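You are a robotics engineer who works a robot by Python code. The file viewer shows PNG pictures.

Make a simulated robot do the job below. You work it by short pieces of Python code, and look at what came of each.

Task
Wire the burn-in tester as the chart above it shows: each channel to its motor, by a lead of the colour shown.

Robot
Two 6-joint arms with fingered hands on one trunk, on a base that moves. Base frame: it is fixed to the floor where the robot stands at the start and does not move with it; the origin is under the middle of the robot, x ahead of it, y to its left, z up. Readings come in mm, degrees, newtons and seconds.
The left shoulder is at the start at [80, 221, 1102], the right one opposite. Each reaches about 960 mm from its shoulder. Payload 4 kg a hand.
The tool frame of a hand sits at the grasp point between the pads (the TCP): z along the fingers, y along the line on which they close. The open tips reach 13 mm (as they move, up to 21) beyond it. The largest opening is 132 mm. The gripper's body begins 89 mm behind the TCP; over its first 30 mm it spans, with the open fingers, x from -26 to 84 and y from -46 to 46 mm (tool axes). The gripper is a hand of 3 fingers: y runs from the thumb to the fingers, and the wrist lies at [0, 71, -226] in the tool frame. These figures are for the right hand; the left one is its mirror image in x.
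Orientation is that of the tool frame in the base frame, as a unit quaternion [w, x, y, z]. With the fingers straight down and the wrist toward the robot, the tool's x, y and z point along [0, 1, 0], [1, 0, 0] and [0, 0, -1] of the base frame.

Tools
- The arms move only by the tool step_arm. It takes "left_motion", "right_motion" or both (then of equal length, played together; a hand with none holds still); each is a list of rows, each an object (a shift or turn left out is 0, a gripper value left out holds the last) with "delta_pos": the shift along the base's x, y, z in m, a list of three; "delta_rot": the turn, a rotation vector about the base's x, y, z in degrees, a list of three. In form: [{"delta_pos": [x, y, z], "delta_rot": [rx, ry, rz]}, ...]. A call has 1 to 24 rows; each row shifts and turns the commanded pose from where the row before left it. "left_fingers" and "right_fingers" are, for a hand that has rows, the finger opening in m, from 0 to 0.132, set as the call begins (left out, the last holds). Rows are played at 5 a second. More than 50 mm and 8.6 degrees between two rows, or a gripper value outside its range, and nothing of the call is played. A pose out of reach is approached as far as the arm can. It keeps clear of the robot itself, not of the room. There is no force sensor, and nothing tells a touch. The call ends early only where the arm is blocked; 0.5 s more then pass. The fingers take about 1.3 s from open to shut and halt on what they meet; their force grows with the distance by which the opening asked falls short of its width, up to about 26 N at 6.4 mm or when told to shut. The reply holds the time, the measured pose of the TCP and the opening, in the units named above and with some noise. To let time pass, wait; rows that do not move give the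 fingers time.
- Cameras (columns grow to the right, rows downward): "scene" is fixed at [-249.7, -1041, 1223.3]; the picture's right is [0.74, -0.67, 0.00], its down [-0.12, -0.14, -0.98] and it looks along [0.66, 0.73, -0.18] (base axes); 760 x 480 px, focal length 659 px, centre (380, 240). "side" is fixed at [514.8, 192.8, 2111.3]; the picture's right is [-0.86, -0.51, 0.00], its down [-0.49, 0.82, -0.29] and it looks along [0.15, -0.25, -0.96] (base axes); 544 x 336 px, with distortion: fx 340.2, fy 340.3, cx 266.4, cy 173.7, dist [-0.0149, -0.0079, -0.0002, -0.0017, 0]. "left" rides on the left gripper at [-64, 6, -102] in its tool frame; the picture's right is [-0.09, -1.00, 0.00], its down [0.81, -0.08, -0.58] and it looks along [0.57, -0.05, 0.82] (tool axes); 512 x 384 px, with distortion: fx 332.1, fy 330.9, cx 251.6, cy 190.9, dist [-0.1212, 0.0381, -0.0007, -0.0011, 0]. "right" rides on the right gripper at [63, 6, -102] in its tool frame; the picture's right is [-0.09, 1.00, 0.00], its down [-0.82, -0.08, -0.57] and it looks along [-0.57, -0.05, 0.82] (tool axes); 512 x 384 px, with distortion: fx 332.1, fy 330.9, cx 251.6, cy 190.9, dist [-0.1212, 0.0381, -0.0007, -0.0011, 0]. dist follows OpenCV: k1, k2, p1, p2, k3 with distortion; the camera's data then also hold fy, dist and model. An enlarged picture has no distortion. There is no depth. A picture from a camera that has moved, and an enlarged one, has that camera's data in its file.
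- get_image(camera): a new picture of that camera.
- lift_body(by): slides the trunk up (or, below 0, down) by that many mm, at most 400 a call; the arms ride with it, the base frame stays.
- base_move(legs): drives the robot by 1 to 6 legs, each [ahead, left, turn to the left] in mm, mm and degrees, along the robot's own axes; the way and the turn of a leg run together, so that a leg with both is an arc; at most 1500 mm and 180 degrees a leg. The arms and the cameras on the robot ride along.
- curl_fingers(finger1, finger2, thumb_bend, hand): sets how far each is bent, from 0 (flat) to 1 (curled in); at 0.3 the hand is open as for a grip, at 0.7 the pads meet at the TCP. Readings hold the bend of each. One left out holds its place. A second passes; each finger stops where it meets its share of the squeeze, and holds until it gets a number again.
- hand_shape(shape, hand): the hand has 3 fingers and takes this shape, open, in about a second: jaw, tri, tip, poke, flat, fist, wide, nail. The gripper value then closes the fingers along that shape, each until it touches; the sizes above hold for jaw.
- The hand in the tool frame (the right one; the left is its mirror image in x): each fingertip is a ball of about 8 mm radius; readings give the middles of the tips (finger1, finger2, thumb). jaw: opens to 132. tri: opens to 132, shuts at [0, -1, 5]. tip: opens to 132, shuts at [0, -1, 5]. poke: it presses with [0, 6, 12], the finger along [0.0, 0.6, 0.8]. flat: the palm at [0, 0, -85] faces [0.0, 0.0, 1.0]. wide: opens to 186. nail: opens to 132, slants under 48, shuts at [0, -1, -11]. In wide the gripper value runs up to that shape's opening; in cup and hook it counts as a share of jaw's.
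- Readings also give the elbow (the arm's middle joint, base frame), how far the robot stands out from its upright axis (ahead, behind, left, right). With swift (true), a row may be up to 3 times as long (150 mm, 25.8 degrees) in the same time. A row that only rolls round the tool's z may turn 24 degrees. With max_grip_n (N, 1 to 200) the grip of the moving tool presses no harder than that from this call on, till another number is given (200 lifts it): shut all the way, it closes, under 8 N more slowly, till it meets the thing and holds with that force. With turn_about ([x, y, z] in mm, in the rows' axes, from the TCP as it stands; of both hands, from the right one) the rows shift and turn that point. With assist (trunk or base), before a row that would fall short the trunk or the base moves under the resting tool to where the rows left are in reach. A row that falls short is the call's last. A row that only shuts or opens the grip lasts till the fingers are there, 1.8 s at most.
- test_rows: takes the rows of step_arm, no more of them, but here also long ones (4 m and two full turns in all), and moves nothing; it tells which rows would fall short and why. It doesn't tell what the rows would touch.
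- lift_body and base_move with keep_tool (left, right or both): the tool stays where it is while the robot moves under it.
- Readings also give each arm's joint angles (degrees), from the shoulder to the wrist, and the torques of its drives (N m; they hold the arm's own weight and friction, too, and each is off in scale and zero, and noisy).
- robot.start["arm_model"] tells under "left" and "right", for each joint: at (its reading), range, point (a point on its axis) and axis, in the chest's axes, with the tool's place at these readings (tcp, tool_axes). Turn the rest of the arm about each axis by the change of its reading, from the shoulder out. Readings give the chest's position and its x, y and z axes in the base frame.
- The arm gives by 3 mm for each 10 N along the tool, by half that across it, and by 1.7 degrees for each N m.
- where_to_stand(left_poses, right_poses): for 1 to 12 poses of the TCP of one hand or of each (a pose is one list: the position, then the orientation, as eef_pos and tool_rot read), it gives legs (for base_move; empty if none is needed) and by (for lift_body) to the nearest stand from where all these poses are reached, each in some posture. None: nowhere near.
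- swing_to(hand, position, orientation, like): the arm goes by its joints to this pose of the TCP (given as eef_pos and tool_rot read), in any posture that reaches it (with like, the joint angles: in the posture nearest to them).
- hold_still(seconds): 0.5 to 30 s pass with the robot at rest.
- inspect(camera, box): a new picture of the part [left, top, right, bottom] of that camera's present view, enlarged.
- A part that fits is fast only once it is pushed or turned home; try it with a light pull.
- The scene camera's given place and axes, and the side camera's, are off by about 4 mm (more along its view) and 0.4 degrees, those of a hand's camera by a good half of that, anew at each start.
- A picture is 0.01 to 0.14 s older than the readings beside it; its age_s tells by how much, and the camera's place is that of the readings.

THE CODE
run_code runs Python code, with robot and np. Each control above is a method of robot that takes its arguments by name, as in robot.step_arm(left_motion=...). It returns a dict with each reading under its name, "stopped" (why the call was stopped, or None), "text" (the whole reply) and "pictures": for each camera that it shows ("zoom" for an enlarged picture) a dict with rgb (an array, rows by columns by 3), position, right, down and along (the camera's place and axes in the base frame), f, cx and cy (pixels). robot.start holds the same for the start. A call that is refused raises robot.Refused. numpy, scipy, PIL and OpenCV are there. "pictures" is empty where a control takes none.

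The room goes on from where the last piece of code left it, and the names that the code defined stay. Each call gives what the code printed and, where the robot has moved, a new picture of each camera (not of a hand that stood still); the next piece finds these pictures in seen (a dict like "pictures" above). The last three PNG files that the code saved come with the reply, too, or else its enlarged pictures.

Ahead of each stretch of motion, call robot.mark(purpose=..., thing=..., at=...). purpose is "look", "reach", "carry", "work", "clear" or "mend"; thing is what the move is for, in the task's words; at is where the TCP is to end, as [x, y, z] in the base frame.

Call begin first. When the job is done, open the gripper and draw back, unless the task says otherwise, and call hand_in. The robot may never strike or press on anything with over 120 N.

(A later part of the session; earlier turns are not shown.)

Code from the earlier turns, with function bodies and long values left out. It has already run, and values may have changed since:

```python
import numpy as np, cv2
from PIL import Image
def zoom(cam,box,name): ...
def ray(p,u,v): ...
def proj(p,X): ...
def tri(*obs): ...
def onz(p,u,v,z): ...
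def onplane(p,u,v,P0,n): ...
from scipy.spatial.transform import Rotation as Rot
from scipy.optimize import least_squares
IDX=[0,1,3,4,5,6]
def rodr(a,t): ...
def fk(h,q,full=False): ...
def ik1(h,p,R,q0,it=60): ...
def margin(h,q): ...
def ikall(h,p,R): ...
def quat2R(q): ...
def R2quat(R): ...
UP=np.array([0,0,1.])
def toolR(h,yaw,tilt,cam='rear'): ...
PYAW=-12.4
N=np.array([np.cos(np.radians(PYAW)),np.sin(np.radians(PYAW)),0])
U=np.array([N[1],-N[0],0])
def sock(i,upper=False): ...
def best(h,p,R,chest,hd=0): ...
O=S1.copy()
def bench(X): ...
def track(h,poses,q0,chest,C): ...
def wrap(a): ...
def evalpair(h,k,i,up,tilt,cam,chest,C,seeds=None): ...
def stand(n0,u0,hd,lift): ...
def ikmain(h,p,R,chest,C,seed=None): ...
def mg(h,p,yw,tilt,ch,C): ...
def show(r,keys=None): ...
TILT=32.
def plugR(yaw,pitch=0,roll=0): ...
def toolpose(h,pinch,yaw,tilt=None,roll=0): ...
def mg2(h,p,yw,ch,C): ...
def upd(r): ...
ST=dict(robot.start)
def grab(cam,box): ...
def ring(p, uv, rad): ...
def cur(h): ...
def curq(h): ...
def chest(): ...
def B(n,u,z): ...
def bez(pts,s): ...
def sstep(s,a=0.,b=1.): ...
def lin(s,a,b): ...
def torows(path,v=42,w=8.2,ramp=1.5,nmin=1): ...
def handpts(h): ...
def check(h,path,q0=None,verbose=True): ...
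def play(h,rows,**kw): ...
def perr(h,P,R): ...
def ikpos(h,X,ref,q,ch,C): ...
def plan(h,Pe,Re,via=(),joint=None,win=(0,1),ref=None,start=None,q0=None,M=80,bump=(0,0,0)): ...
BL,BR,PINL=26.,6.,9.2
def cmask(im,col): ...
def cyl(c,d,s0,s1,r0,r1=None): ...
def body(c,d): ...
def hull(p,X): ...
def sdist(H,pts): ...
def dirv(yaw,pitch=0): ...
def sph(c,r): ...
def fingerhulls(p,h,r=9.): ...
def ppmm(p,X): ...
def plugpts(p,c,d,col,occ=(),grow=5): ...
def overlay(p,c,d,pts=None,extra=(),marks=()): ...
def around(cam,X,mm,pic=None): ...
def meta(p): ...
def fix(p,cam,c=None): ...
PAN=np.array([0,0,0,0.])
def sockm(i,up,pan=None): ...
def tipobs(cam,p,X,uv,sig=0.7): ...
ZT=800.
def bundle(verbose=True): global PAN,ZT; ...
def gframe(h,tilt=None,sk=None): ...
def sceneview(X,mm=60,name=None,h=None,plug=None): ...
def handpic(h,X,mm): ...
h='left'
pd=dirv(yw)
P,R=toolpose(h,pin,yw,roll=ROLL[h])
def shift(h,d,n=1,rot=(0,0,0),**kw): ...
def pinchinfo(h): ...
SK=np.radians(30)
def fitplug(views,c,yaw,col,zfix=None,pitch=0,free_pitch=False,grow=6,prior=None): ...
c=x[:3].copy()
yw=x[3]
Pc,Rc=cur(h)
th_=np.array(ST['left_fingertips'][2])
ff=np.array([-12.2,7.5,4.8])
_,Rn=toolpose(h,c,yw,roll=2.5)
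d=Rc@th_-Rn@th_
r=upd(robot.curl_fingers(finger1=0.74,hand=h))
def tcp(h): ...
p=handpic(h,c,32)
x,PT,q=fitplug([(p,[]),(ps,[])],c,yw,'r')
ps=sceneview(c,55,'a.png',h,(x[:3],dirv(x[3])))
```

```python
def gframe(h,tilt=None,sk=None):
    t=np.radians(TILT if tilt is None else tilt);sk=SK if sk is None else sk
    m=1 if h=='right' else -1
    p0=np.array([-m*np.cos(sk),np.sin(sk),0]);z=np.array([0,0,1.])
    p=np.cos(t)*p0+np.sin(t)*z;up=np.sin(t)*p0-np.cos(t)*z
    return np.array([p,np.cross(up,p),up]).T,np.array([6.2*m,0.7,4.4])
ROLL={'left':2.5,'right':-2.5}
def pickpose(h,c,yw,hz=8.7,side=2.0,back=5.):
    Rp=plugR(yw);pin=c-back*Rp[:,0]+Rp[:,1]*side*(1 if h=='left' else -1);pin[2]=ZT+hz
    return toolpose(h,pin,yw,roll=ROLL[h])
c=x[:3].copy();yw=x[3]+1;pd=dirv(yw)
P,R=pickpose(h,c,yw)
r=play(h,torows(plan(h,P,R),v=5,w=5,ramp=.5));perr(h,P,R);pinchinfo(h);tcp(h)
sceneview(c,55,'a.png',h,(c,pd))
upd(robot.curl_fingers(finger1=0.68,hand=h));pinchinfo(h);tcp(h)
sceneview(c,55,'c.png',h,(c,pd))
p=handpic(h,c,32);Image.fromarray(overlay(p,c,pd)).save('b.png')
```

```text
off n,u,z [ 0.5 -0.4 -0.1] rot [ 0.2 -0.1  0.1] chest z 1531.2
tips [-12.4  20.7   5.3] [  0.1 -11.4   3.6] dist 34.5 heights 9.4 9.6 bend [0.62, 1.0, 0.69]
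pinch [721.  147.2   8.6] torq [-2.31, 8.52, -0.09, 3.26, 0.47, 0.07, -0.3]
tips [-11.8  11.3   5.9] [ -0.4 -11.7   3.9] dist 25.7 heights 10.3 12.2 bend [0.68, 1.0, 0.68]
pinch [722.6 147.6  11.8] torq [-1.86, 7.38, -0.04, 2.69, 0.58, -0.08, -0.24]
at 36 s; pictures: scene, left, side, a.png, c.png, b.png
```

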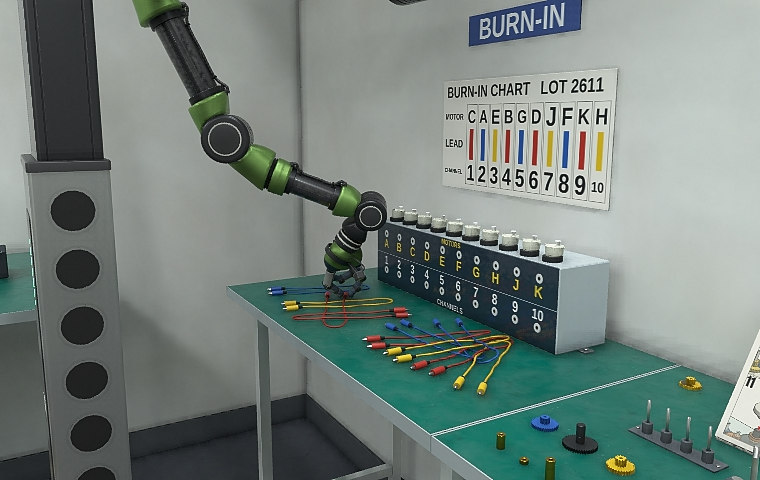

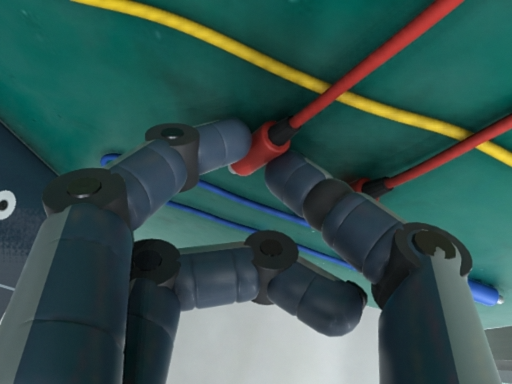

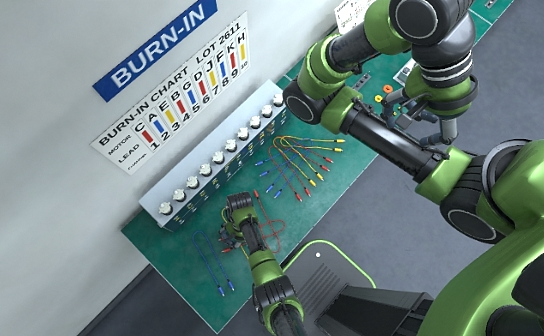

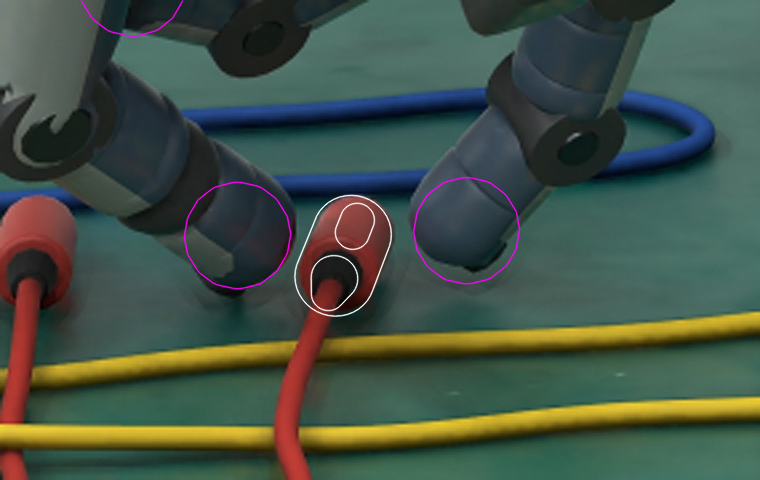

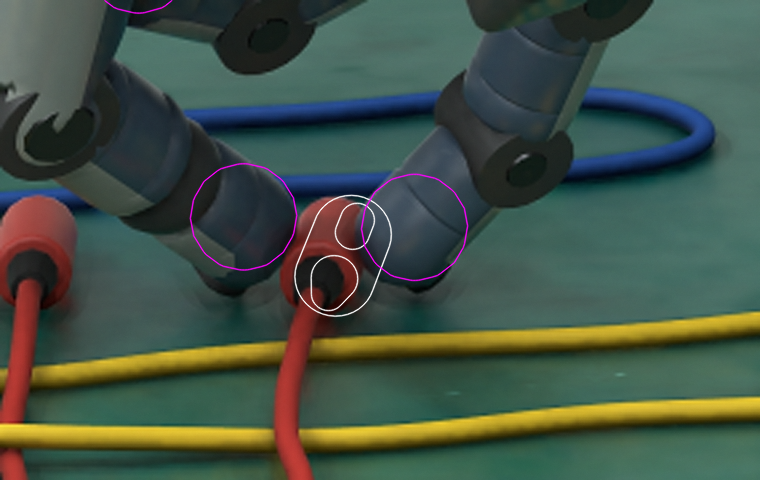

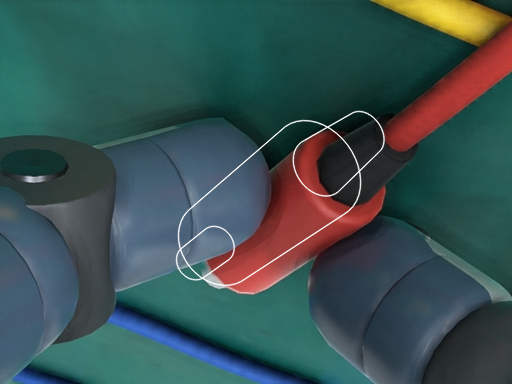

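```python
for k in range(8):
    g=robot.get_image(camera='left');pp=g['pictures']['left']
    print(list(g.keys())[:6] if k==0 else '',g.get('time'),g.get('left_eef_pos'),pp['position'],pp['along'].round(4).tolist(),pp['age_s'])
print(ST['left_eef_pos'],ST['left_joint angles'],ST['chest position'])
Pc,Rc=cur(h);print(Pc+Rc@np.array([-64,6,-102]))
ch,C=chest();print(C@fk(h,curq(h))[0]+ch)
```

```text
['stopped', 'text', 'taken', 'pictures'] None None [678.1  53.6 875. ] [0.344, 0.8355, -0.4285] 0.036
 None None [678.1  53.6 875. ] [0.344, 0.8355, -0.4285] 0.036
 None None [678.1  53.6 875. ] [0.344, 0.8355, -0.4285] 0.036
 None None [678.1  53.6 875. ] [0.344, 0.8355, -0.4285] 0.036
 None None [678.1  53.6 875. ] [0.344, 0.8355, -0.4285] 0.036
 None None [678.1  53.6 875. ] [0.344, 0.8355, -0.4285] 0.036
 None None [678.1  53.6 875. ] [0.344, 0.8355, -0.4285] 0.036
 None None [678.1  53.6 875. ] [0.344, 0.8355, -0.4285] 0.036
[721.5, 151.4, 818.9] [-24.7, 17.2, 0.0, 51.7, -12.9, -103.8, 32.6] [220.8, 113.8, 1531.1]
[679.4  53.7 875.7]
[719.7 151.7 818.9]
at 36 s; pictures: none, as the robot has not moved
```

```python
upd(robot.curl_fingers(finger1=0.695,hand=h));pinchinfo(h);tcp(h)
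sceneview(c,55,'c.png')
robot.mark(purpose='carry',thing='red lead, plug for channel 1',at=(sock(1)-20*N).round().tolist())
shift(h,[0,0,12],2);pinchinfo(h);tcp(h)
sceneview(c,55,'a.png')
p=handpic(h,c+UP*12,32);Image.fromarray(p['rgb']).save('b.png')
```

```text
tips [-11.7  12.6   3.9] [-1.  -6.8  5.3] dist 22.2 heights 9.6 9.2 bend [0.67, 1.0, 0.7]
pinch [719.7 147.    9.2] torq [-0.5, 9.62, 0.06, 3.28, 0.12, 0.43, -0.15]
tips [-11.7  11.2   5.2] [-0.4 -8.8  4.8] dist 23.0 heights 16.8 18.1 bend [0.68, 1.0, 0.7]
pinch [718.1 147.5  17.8] torq [-1.62, 10.43, -0.02, 3.88, -0.1, -0.3, 0.14]
at 39 s; pictures: scene, left, side, c.png, a.png, b.png
```

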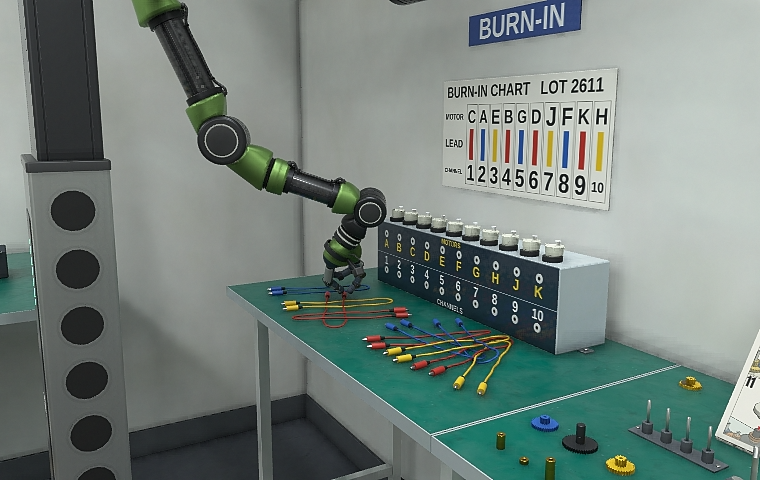

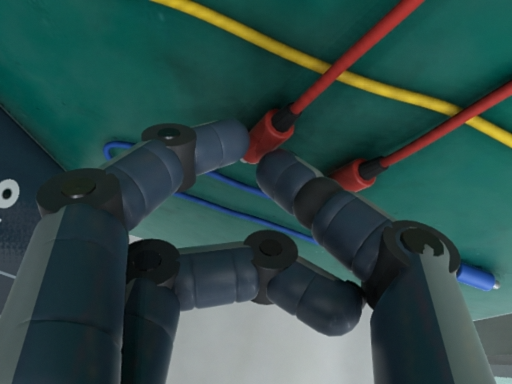

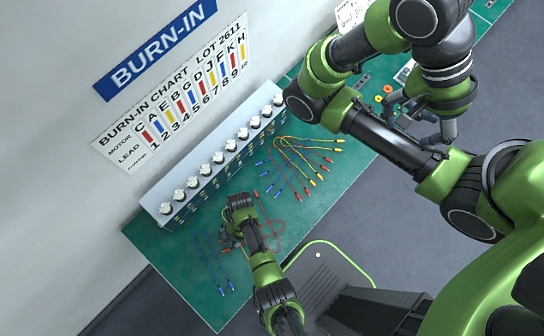

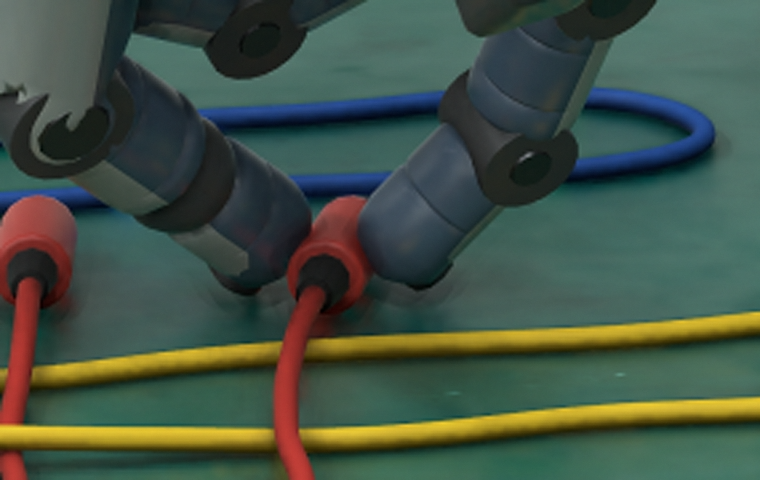

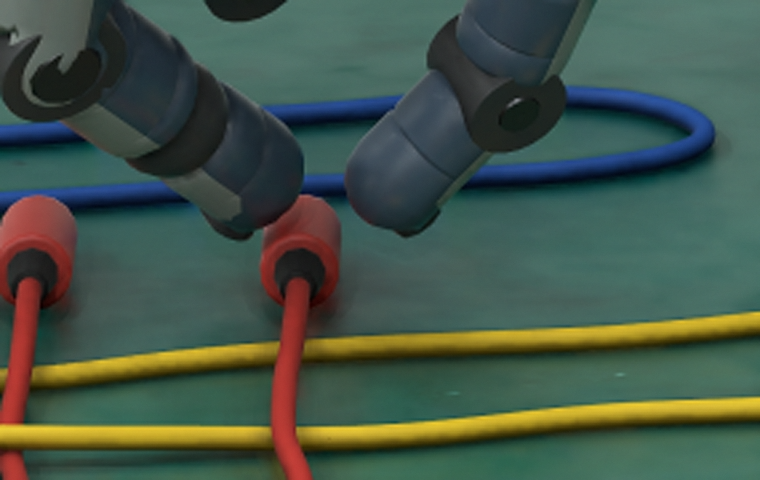

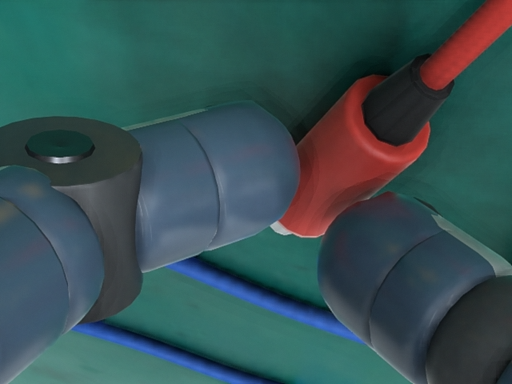

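```python
ps=sceneview(c,55);x,PT,q=fitplug([(p,[]),(ps,[])],c,yw,'r');print(x,q)
c=x[:3].copy();yw=x[3];pd=dirv(yw)
Rv=toolR(h,yw,0);Pv=c-8*pd;Pv[2]=ZT+35
ch,C=chest();print(ikmain(h,Pv,Rv,ch,C))
robot.mark(purpose='mend',thing='grip on the red plug',at=Pv.round().tolist())
path=plan(h,Pv,Rv,via=[Pv+UP*5],joint=False,win=(.1,1));check(h,path)
t=robot.test_rows(left_motion=torows(path))['text'];print(t)
```

```text
[718.1 150.9 807.1  51.    0. ] (0.65, 0.4, 662)
[ -13.9   18.7   55.8   -8.7 -113.5  -13.2]
margins [ 82.2  80.6  52.7 151.2   1.2 140.1] |J6|min 105.0 elbow z 1179.0 hand low 39 panel 65 q end [ -13.9   18.7   55.8   -8.7 -113.5  -13.2]
every row is in reach
left fingertips at the last pose, as now bent (base frame): [[715.0, 130.0, 834.0], [705.0, 169.0, 882.0], [707.0, 152.0, 834.0]]
at 39 s; pictures: scene, side, 111_zoom.png
```

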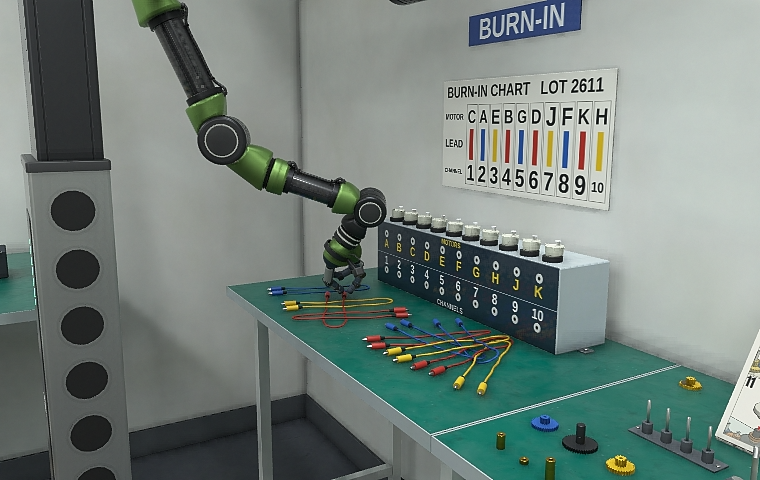

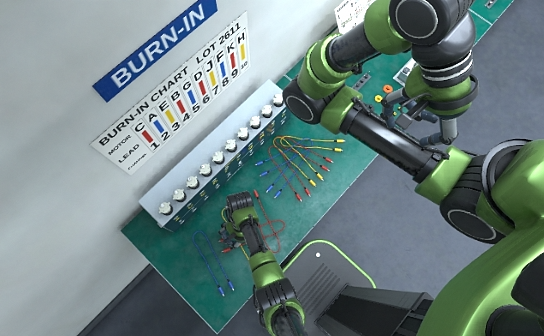

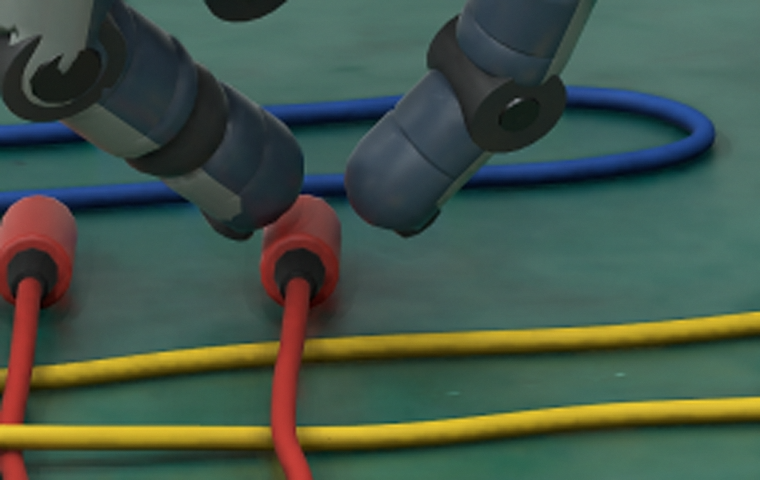

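```python
Pv[2]=ZT+37
path=plan(h,Pv,Rv,via=[Pv+UP*5],joint=False,win=(.1,1));play(h,torows(path));perr(h,Pv,Rv)
r=upd(robot.hand_shape(shape='nail',hand=h));show(r,['left_g','left_f','left_b'])
r=shift(h,[0,0,0],1,left_fingers=0.024);show(r,['left_g','left_f','left_b'])
sceneview(c+UP*35,85,'a.png',h,(c,pd))
p=handpic(h,c,45)
x,PT,q=fitplug([(p,[])],c,yw,'r',zfix=ZT+6);print(x,q)
Image.fromarray(overlay(p,x[:3],dirv(x[3]),PT[0])).save('b.png')
```

```text
off n,u,z [ 1.2 -0.8  1.9] rot [-0.3 -0.4  0.2] chest z 1532.2
stopped: None t 41.7
  left_gripper_width 131.0
  left_bend [0.31, 0.36, 0.3]
  left_fingertips [[-12.1, 70.5, 6.1], [12.5, 64.2, 7.7], [-0.1, -74.4, 5.2]]
stopped: None t 45.0
  left_gripper_width 23.8
  left_bend [0.68, 0.69, 0.48]
  left_fingertips [[-12.4, 20.5, -11.0], [11.8, 20.1, -10.4], [-0.1, -21.4, -12.2]]
[720.5 154.9 806.6  49.8  -0. ] (0.05, 1.0, 322)
at 45 s; pictures: scene, left, side, a.png, b.png
```

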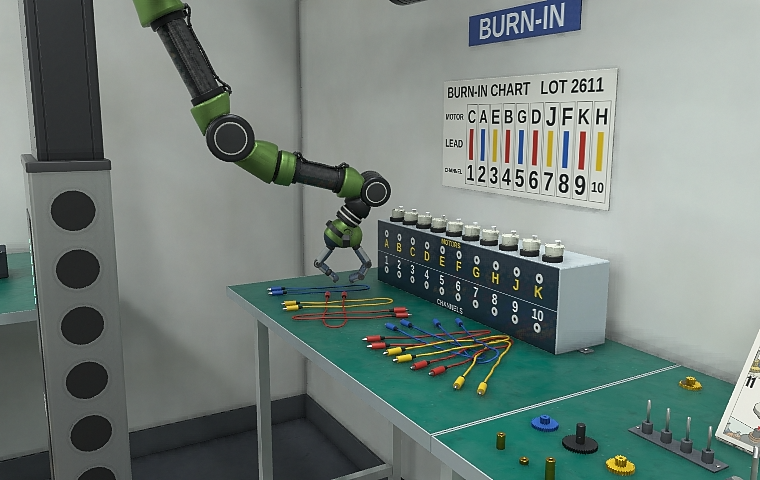

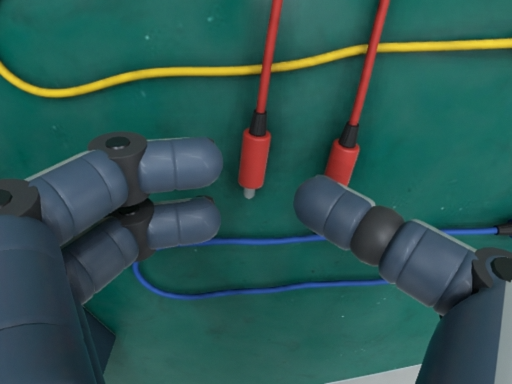

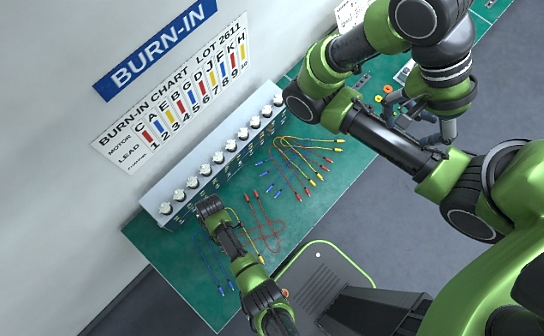

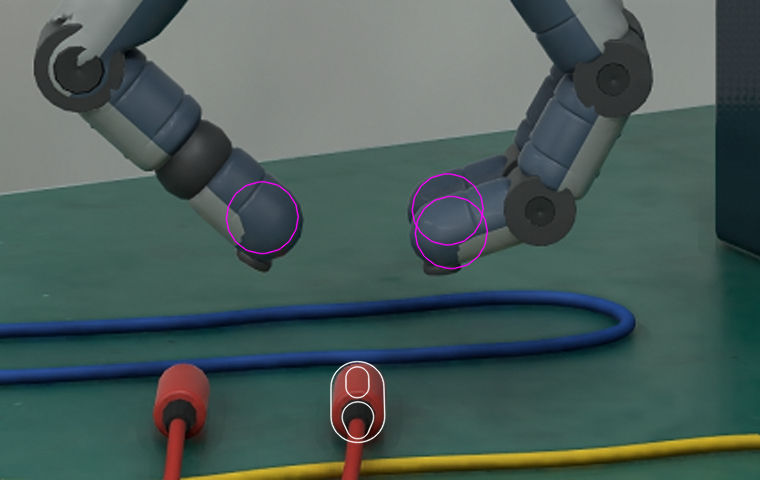

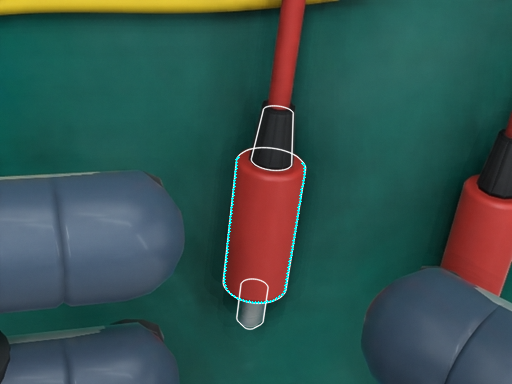

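```python
CMD={}
def sync(h): CMD[h]=cur(h)
def play(h,rows,**kw):
    r=None;n=len(rows);parts=int(np.ceil(n/24));sz=int(np.ceil(n/parts))
    for i in range(0,n,sz):
        r=upd(robot.step_arm(**{h+'_motion':rows[i:i+sz]},**kw))
        P,R=CMD[h]
        for w in rows[i:i+sz]:
            P=P+np.array(w.get('delta_pos',[0,0,0]))*1000;R=Rot.from_rotvec(w.get('delta_rot',[0,0,0]),degrees=True).as_matrix()@R
        CMD[h]=(P,R)
        if r['stopped']:break
    return r
def shift(h,d,n=1,rot=(0,0,0),**kw):
    return play(h,[{'delta_pos':[float(x)/1000/n for x in d],'delta_rot':[float(x)/n for x in rot]}]*n,**kw)
def state(h):
    Pc,Rc=cur(h);P,R=CMD[h];d=Pc-P
    print('t',ST['time'],'tcp',bench(Pc)-np.array([0,0,ZT-O[2]]),'meas-cmd',np.array([d@N,d@U,d[2]]),Rot.from_matrix(Rc@R.T).as_rotvec(degrees=True),'w',ST[h+'_gripper_width'],'tips',np.array(ST[h+'_fingertips']).tolist(),'tq',np.array(ST[h+'_joint torques'])[IDX])
def gframe(h,tilt=0):
    return toolR(h,0,tilt).T,np.array([0,0,-8.])
sync(h);state(h)
c=x[:3].copy();yw=x[3];pd=dirv(yw)
R=toolR(h,yw,0);P=c-6.5*pd+plugR(yw)[:,1]*0.5;P[2]=ZT-0.8
path=plan(h,P,R,via=[P+UP*20],win=(0,.6));play(h,torows(path,v=12));state(h)
sceneview(c,55,'a.png',h,(c,pd))
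p=handpic(h,c,36);Image.fromarray(overlay(p,c,pd)).save('b.png')
```

```text
t 45.0 tcp [-158.    75.    38.9] meas-cmd [0. 0. 0.] [0. 0. 0.] w 23.8 tips [[-12.4, 20.5, -11.0], [11.8, 20.1, -10.4], [-0.1, -21.4, -12.2]] tq [-1.7 10.8  4.4  0.1 -0.4  0.1]
t 46.4 tcp [-158.8   69.7    0.6] meas-cmd [-1.1 -0.3  1.4] [-0.   0.4  0.2] w 23.8 tips [[-12.4, 20.5, -11.0], [11.8, 20.1, -10.4], [-0.1, -21.4, -12.2]] tq [-0.6 11.6  3.8  0.  -0.3  0.1]
at 46 s; pictures: scene, left, side, a.png, b.png
```

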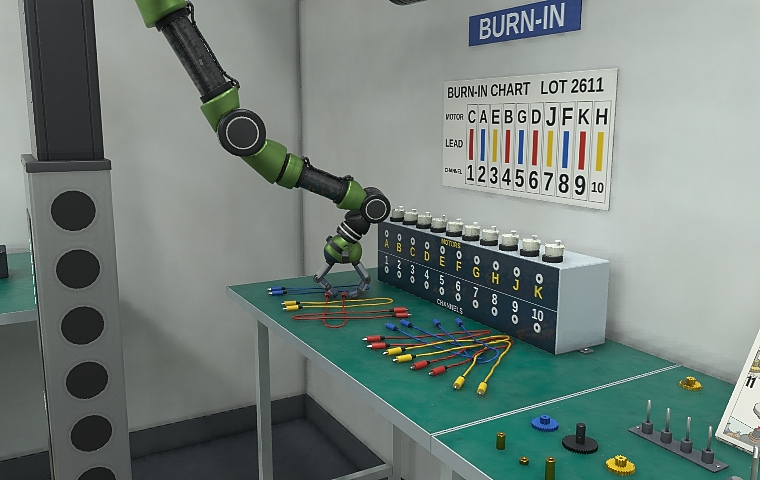

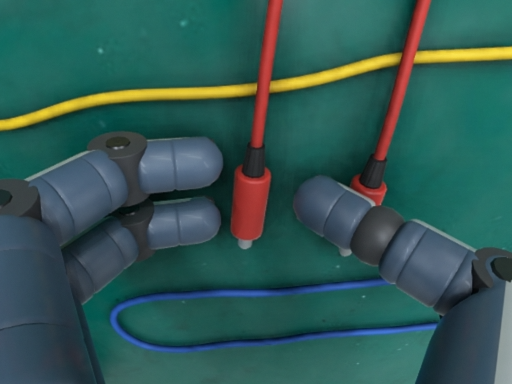

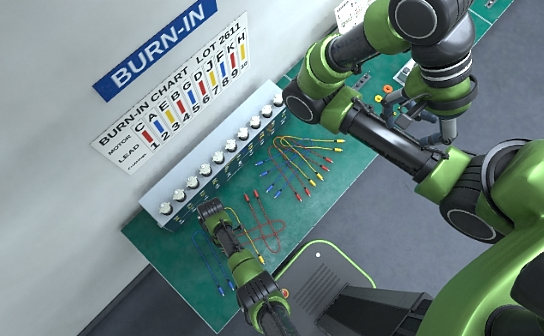

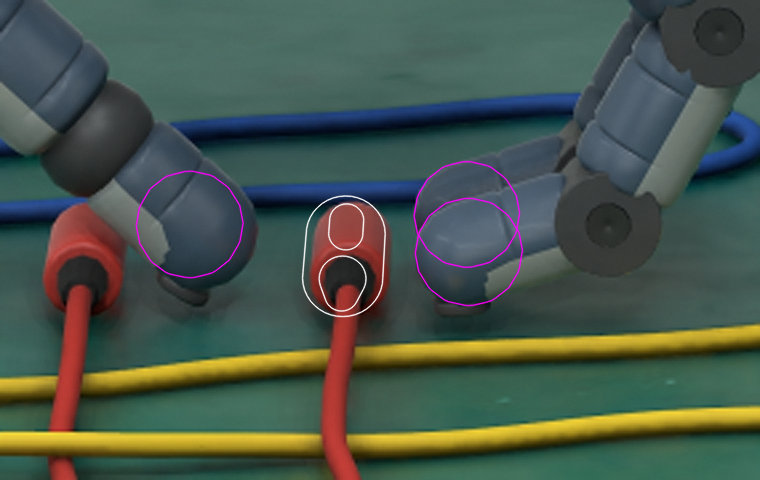

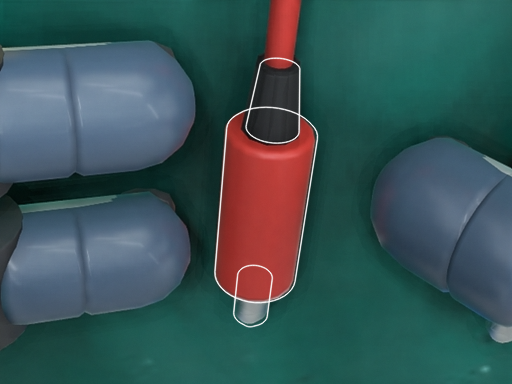

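```python
shift(h,[0,0,-1.7]);state(h)
shift(h,[0,0,0],1,left_fingers=0.0,max_grip_n=5);state(h)
sceneview(c,55,'a.png')
p=handpic(h,c,36);Image.fromarray(overlay(p,c,pd)).save('b.png')
```

```text
t 46.8 tcp [-157.5   69.7   -0.8] meas-cmd [ 0.2 -0.3  1.7] [0.1 0.3 0.2] w 23.8 tips [[-12.4, 20.5, -11.0], [11.8, 20.1, -10.4], [-0.1, -21.4, -12.2]] tq [-0.6 11.4  3.5  0.  -0.3  0. ]
t 48.2 tcp [-157.5   70.2   -1.1] meas-cmd [0.2 0.1 1.4] [0.1 0.3 0.2] w 6.3 tips [[-11.9, 11.2, -11.8], [12.0, 11.9, -11.3], [-0.1, -11.0, -13.4]] tq [-1.8 11.1  4.   0.1 -0.4 -0. ]
at 48 s; pictures: scene, left, side, a.png, b.png
```

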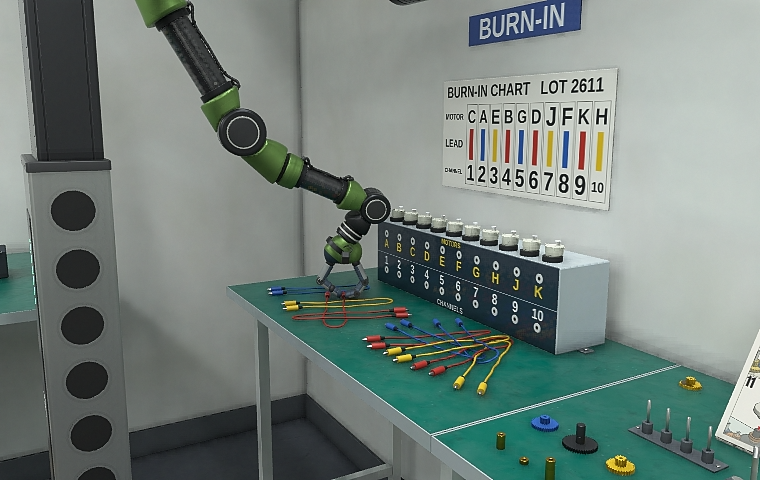

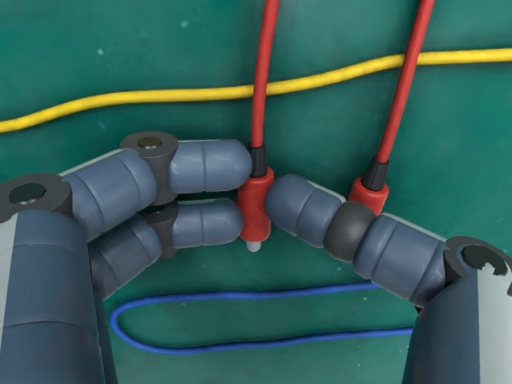

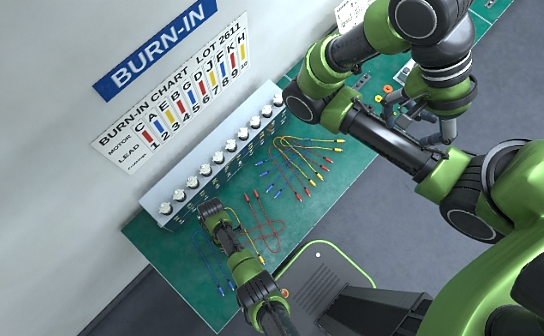

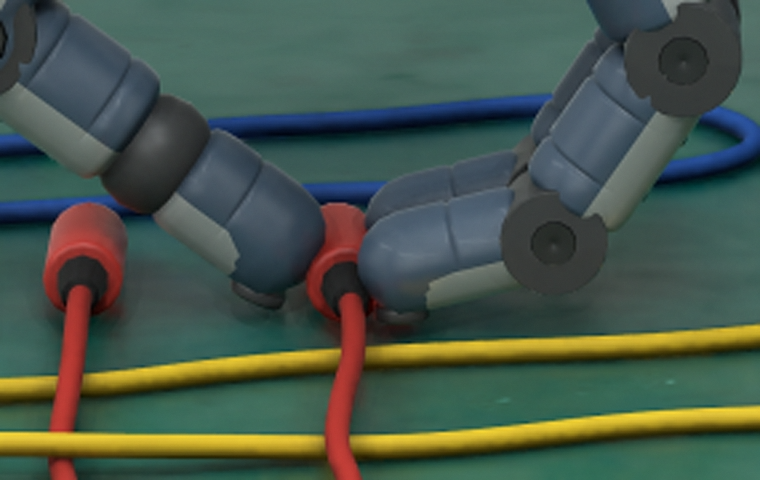

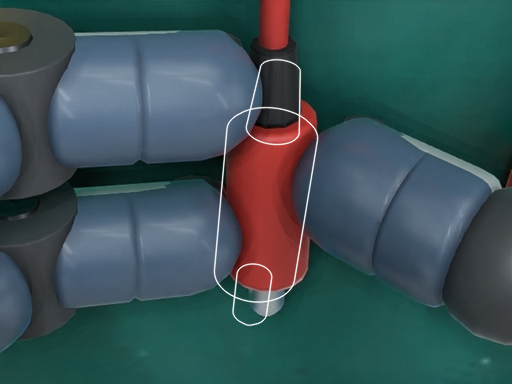

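```python
robot.mark(purpose='carry',thing='red lead, plug for channel 1',at=(sock(1)-20*N).round().tolist())
shift(h,[0,0,32],4);state(h)
sceneview(c+UP*25,55,'a.png')
p=handpic(h,c+UP*32,36);Image.fromarray(p['rgb']).save('b.png')
```

```text
t 49.6 tcp [-157.8   69.2   30.7] meas-cmd [-0.1 -0.8  1.2] [0.1 0.3 0.2] w 6.2 tips [[-11.9, 11.2, -11.8], [12.0, 11.9, -11.3], [-0.1, -11.0, -13.4]] tq [-1.  10.4  4.5  0.1 -0.5 -0. ]
at 50 s; pictures: scene, left, side, a.png, b.png
```

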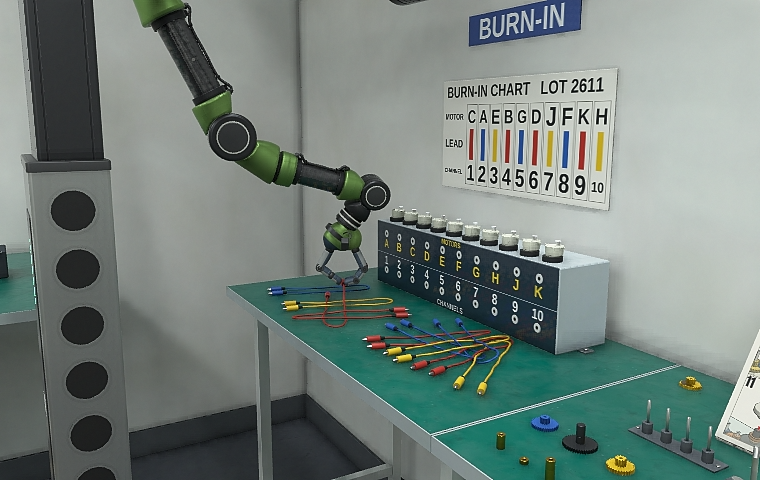

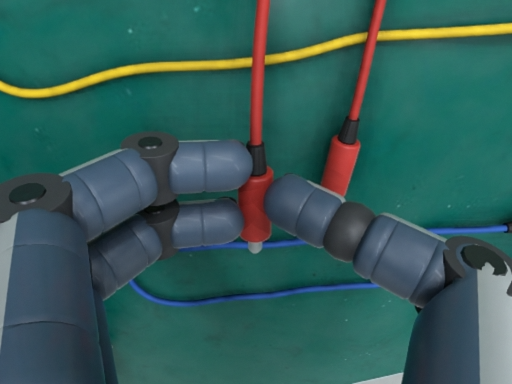

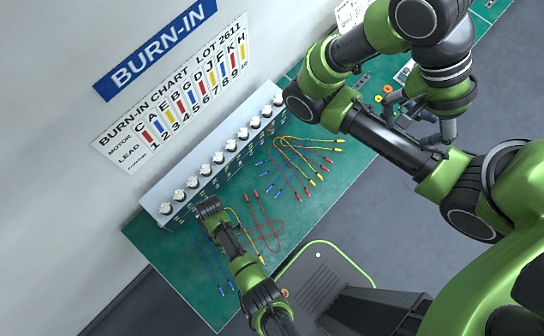

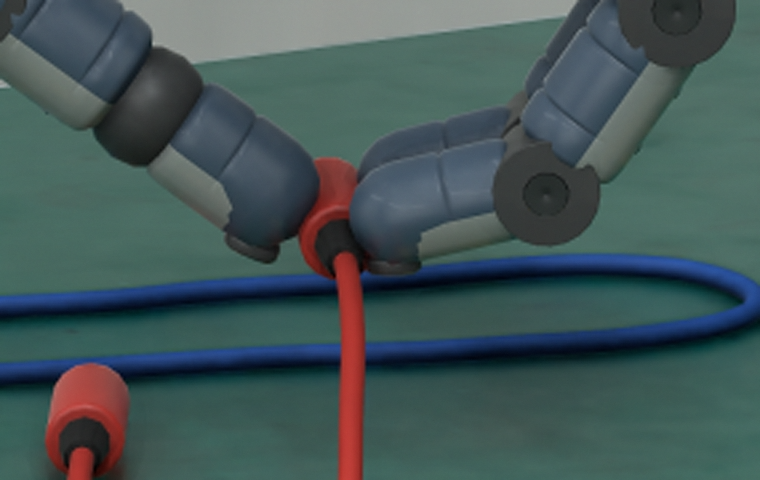

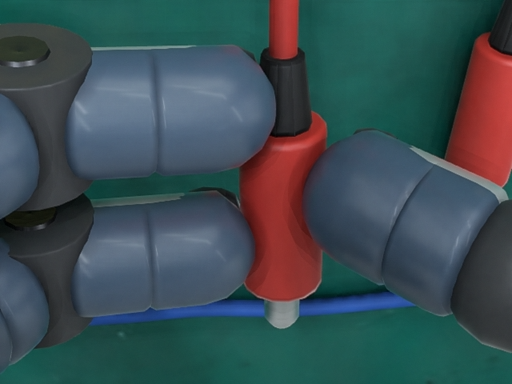

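```python
def camR(p):
    Uu,_,Vt=np.linalg.svd(np.array([p['right'],p['down'],p['along']]).T);return Uu@Vt
MOUNT={}
for hh in ('left','right'):
    p0=robot.start['pictures'][hh];Rt=quat2R(robot.start[hh+'_tool_rot']);Pt=np.array(robot.start[hh+'_eef_pos'])
    MOUNT[hh]=(Rt.T@(p0['position']-Pt),Rt.T@camR(p0));print(hh,MOUNT[hh][0],MOUNT[hh][1].T.round(3).tolist())
def toolof(p,h):
    t,Rm=MOUNT[h];R=camR(p)@Rm.T;return np.array(p['position'])-R@t,R
def handpic(h,X=None,mm=30,tool=None):
    m=robot.get_image(camera=h)['pictures'][h];P,R=toolof(m,h)
    if X is None: X=P+R@np.array(tool)
    raw=around(h,X,mm,m);q=fix(raw,h);q['tool']=(P,R);q['raw']=meta(raw);q['full']=fix(m,h);return q
def score(im,col):
    f=cv2.GaussianBlur(im.astype(np.float32),(0,0),0.8);R,G,Bc=f[...,0],f[...,1],f[...,2];S=R+G+Bc+30
    if col=='r': return np.clip((R-np.maximum(G,Bc))/S,-.05,.25)/.3
    if col=='y': return np.clip((np.minimum(R,G*1.3)-Bc)/S,0,.3)/.3
    if col=='b': return np.clip(np.minimum((Bc-G)/S+.1,(Bc-R)/S),.13,.36)/.23
def parts(c,d):
    return [body(c,d),np.r_[cyl(c,d,BL/2,BL/2+PINL-1.6,2.65),cyl(c,d,BL/2,BL/2+PINL,1.3)],cyl(c,d,-BL/2-9,-BL/2,2.75,3.6)]
def sample(H,step):
    e=np.roll(H,-1,0)-H;L=np.linalg.norm(e,axis=1);T=np.r_[0,np.cumsum(L)];s=np.arange(0,T[-1],step);i=np.clip(np.searchsorted(T,s,'right')-1,0,len(H)-1)
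    q=H[i]+e[i]*((s-T[i])/np.maximum(L[i],1e-9))[:,None];n=np.c_[e[i,1],-e[i,0]]/np.maximum(L[i],1e-9)[:,None];n*=np.sign(((q-H.mean(0))*n).sum(1))[:,None]
    return q,n
def nailhulls(p,h,tool,r=8.6):
    P,R=tool;out=[];ft=ST[h+'_fingertips']
    for t,dv in ((ft[0],(0,.97,-.25)),(ft[1],(0,.97,-.25)),(ft[2],(0,-.78,-.62))):
        t=np.array(t);out.append(hull(p,np.r_[sph(P+R@t,r),sph(P+R@(t+24*np.array(dv)),r+.5)]))
    return out
def edges(p,sc_,lab,c,d,occ,rng):
    k=ppmm(p,c);Hs=[hull(p,X) for X in parts(c,d)];rear=(p['position']-c)@d<0;out=[];Hh,Ww=sc_.shape
    ts=np.arange(-rng*k,rng*k+.01,.5)
    for j,H in enumerate(Hs):
        q,n=sample(H,0.45*k);ok=np.ones(len(q),bool)
        hide={0:[2] if rear else [1],1:[0] if rear else [],2:[] if rear else [0]}[j]
        for i in hide: ok&=sdist(Hs[i],q)>0.6*k
        if j==2: ok&=sdist(hull(p,cyl(c,d,-BL/2-14,-BL/2-9,2.9)),q)>0.2*k
        for Ho in occ: ok&=sdist(Ho,q)>0.3*k
        ok&=(q[:,0]>rng*k+2)&(q[:,0]<Ww-rng*k-2)&(q[:,1]>rng*k+2)&(q[:,1]<Hh-rng*k-2)
        q,n=q[ok],n[ok]
        if len(q)==0: out.append(np.zeros((0,2)));continue
        xs=(q[:,None,:]+ts[None,:,None]*n[:,None,:]-.5).astype(np.float32)
        if j==0: g=-np.gradient(cv2.remap(sc_,xs[...,0],xs[...,1],cv2.INTER_LINEAR),axis=1)*2;thr=0.09
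        else: g=np.linalg.norm(np.gradient(cv2.remap(lab,xs[...,0],xs[...,1],cv2.INTER_LINEAR),axis=1),axis=2)*2;thr=2.0
        w=g*np.exp(-.5*(ts/(rng*k*.8))**2);i=w.argmax(1);good=(g[np.arange(len(q)),i]>thr)&(i>0)&(i<len(ts)-1)
        out.append((q+ts[i][:,None]*n)[good])
    return out
def efit(views,x,col,prior=None,rngs=(2.5,1.5,1.,.7,.6)):
    x=np.array(x,float)
    pre=[(score(p['rgb'],col).astype(np.float32),cv2.cvtColor(cv2.GaussianBlur(p['rgb'],(0,0),0.9).astype(np.float32)/255,cv2.COLOR_RGB2Lab)*np.array([.6,1,1],np.float32)) for p,_ in views]
    for rng in rngs:
        E=[edges(p,s,l,x[:3],dirv(x[3],x[4]),occ,rng) for (p,occ),(s,l) in zip(views,pre)]
        def res(x):
            Xs=parts(x[:3],dirv(x[3],x[4]));r=[]
            for (p,_),e in zip(views,E):
                k=ppmm(p,x[:3])
                r+=[sdist(hull(p,X),q)/k*w for X,q,w in zip(Xs,e,(1,.8,.6)) if len(q)]
            return np.concatenate(r)
        def res2(x):
            r=res(x);s=rng*.25;r=np.sign(r)*np.sqrt(np.log1p((r/s)**2))*s/0.3
            return np.r_[r,prior(x) if prior else []]
        so=least_squares(res2,x,x_scale=[1,1,1,3,3],max_nfev=25);x=so.x
    r=res(x);sd_=np.sqrt(np.diag(np.linalg.pinv(so.jac.T@so.jac)))
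    return x,[np.concatenate(e) for e in E],dict(med=round(float(np.median(np.abs(r))),2),inl=round(float(np.mean(np.abs(r)<0.25)),2),n=[[len(q) for q in e] for e in E],sd=sd_.round(2).tolist())
def overlay(p,c,d,pts=None,extra=(),marks=()):
    im=p['rgb'].copy()
    for X in parts(c,d): cv2.polylines(im,[((hull(p,X)-.5)*16).round().astype(np.int32)],True,(255,255,255),1,cv2.LINE_AA,4)
    if pts is not None:
        for q in pts: cv2.circle(im,(int(q[0]),int(q[1])),1,(0,255,255),-1)
    for H in extra: cv2.polylines(im,[((H-.5)*16).round().astype(np.int32)],True,(255,0,255),1,cv2.LINE_AA,4)
    for q in marks: cv2.drawMarker(im,(int(q[0]),int(q[1])),(255,128,0),cv2.MARKER_CROSS,12,1)
    return im
def intool(x,tool,h):
    # plug pose in the upright grip frame: ahead, left, up; yaw, pitch
    P,R=tool;G=R@gframe(h)[0];d=G.T@dirv(x[3],x[4]);return np.r_[G.T@(x[:3]-P),np.degrees(np.arctan2(d[1],d[0])),np.degrees(np.arcsin(d[2]))]
def fromtool(y,tool,h):
    P,R=tool;G=R@gframe(h)[0];d=G@dirv(y[3],y[4]);return np.r_[P+G@y[:3],np.degrees(np.arctan2(d[1],d[0])),np.degrees(np.arcsin(d[2]))]
p=handpic(h,tool=[4,0,-8],mm=28);occ=nailhulls(p,h,p['tool'])
x0=fromtool(np.array([5,0,7.5,6,0.]),p['tool'],h)
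x,E,q=efit([(p,occ)],x0,'r');print(intool(x,p['tool'],h),q)
Image.fromarray(overlay(p,x[:3],dirv(x[3],x[4]),E[0],occ)).save('b.png')
ps=sceneview(x[:3],40);occs=nailhulls(ps,h,p['tool'])
Image.fromarray(overlay(ps,x[:3],dirv(x[3],x[4]),None,occs)).save('a.png')
x,E,q=efit([(p,occ),(ps,occs)],x,'r');print(intool(x,p['tool'],h),q)
Image.fromarray(overlay(ps,x[:3],dirv(x[3],x[4]),E[1],occs)).save('c.png')
```

```text
left [ -63.5    6.9 -102.7] [[-0.093, -0.996, 0.0], [0.813, -0.077, -0.577], [0.574, -0.054, 0.817]]
right [  64.8    6.2 -101.6] [[-0.096, 0.995, -0.001], [-0.814, -0.079, -0.576], [-0.573, -0.054, 0.818]]
[ 7.4 -0.   6.   5.   4.2] {'med': 0.06, 'inl': 0.99, 'n': [[66, 13, 32]], 'sd': [0.28, 0.43, 0.64, 0.25, 0.98]}
[ 6.4 -0.2  7.2  5.3  2.1] {'med': 0.11, 'inl': 0.83, 'n': [[64, 14, 33], [27, 0, 15]], 'sd': [0.09, 0.13, 0.13, 0.24, 0.4]}
at 50 s; pictures: b.png, a.png, c.png
```

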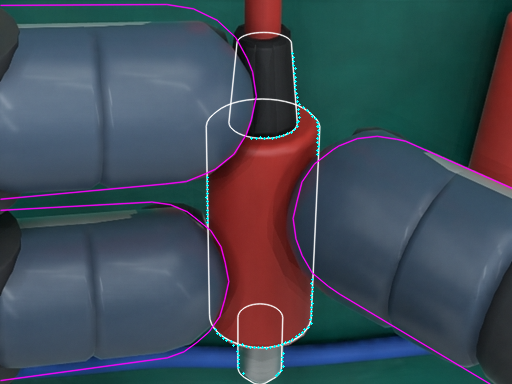

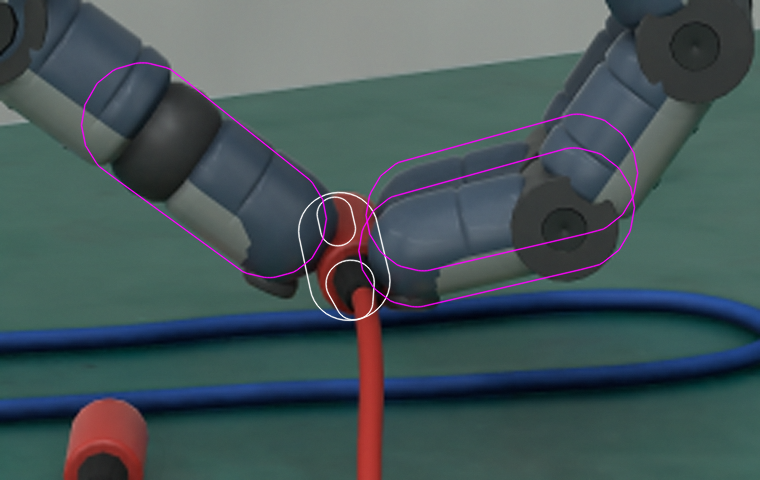

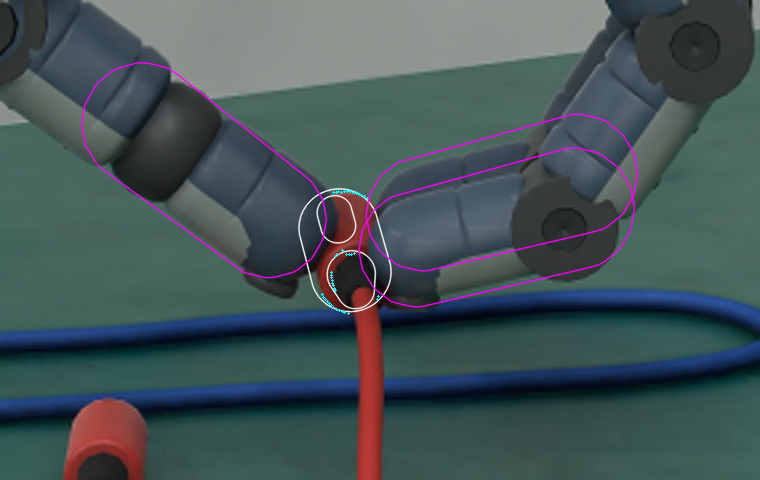

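```python
MOUNT['left']=(np.array([-63.8,6.3,-102.2]),MOUNT['left'][1]);MOUNT['right']=(np.array([63.5,6.1,-101.9]),MOUNT['right'][1])
def axes():
    a=np.radians(PYAW+PAN[3]);return np.array([np.cos(a),np.sin(a),0]),np.array([np.sin(a),-np.cos(a),0])
def tipref(h,y): return gframe(h)[0]@(y[:3]+dirv(y[3],y[4])*(BL/2+PINL))
def inspose(h,y,i,up,gap,tilt):
    n,u=axes();R=toolR(h,PYAW+PAN[3]-y[3],tilt)
    return sockm(i,up)-gap*n-R@tipref(h,y),R
def handpts(h):
    m=1 if h=='right' else -1
    return np.array([[-12*m,12,-11,7.7],[0,-12,-12,7.7],[-12*m,55,-45,9],[0,-60,-45,10],[0,0,-125,28],[0,25,-115,26],[0,-25,-115,26],[66*m,6,-104,22],[0,30,-175,35],[0,71,-226,50]],float)
y=np.array([6.6,-0.2,7.0,5.2,2.6])
P,R=inspose(h,y,1,0,10,5)
n_,u_=axes()
path=plan(h,P,R,via=[P-50*n_+UP*22],joint=False,win=(0,.85));check(h,path)
play(h,torows(path,v=25),max_grip_n=10);state(h)
p=handpic(h,tool=[12,0,-8],mm=40);occ=nailhulls(p,h,p['tool'])
x,E,q=efit([(p,occ)],fromtool(y,p['tool'],h),'r');print(intool(x,p['tool'],h),q)
Image.fromarray(overlay(p,x[:3],dirv(x[3],x[4]),E[0],marks=[proj(p,sockm(1,0))])).save('b.png')
ps=sceneview(x[:3]+UP*80,200,'a.png')
ps=sceneview(x[:3],60)
Image.fromarray(overlay(ps,x[:3],dirv(x[3],x[4]),marks=[proj(ps,sockm(1,0))])).save('c.png')
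```

```text
margins [ 94.7  86.2  42.9 121.7   4.  100. ] |J6|min 73.0 elbow z 1189.0 hand low 65 panel 18 q end [ -9.1  24.8  44.9 -42.3 -73.4 -70.3]
t 52.5 tcp [-37.    4.8  27.6] meas-cmd [-0.8  0.8  0.9] [-0.1  0.2  0.3] w 5.3 tips [[-11.9, 11.2, -11.8], [11.8, 10.1, -11.4], [0.1, -10.1, -13.2]] tq [-1.4 12.   4.7 -0.3  0.   0.1]
[6.7 0.8 6.1 5.6 4.2] {'med': 0.06, 'inl': 0.99, 'n': [[57, 23, 34]], 'sd': [0.59, 0.12, 0.62, 0.24, 0.84]}
at 53 s; pictures: scene, left, side, b.png, a.png, c.png
```

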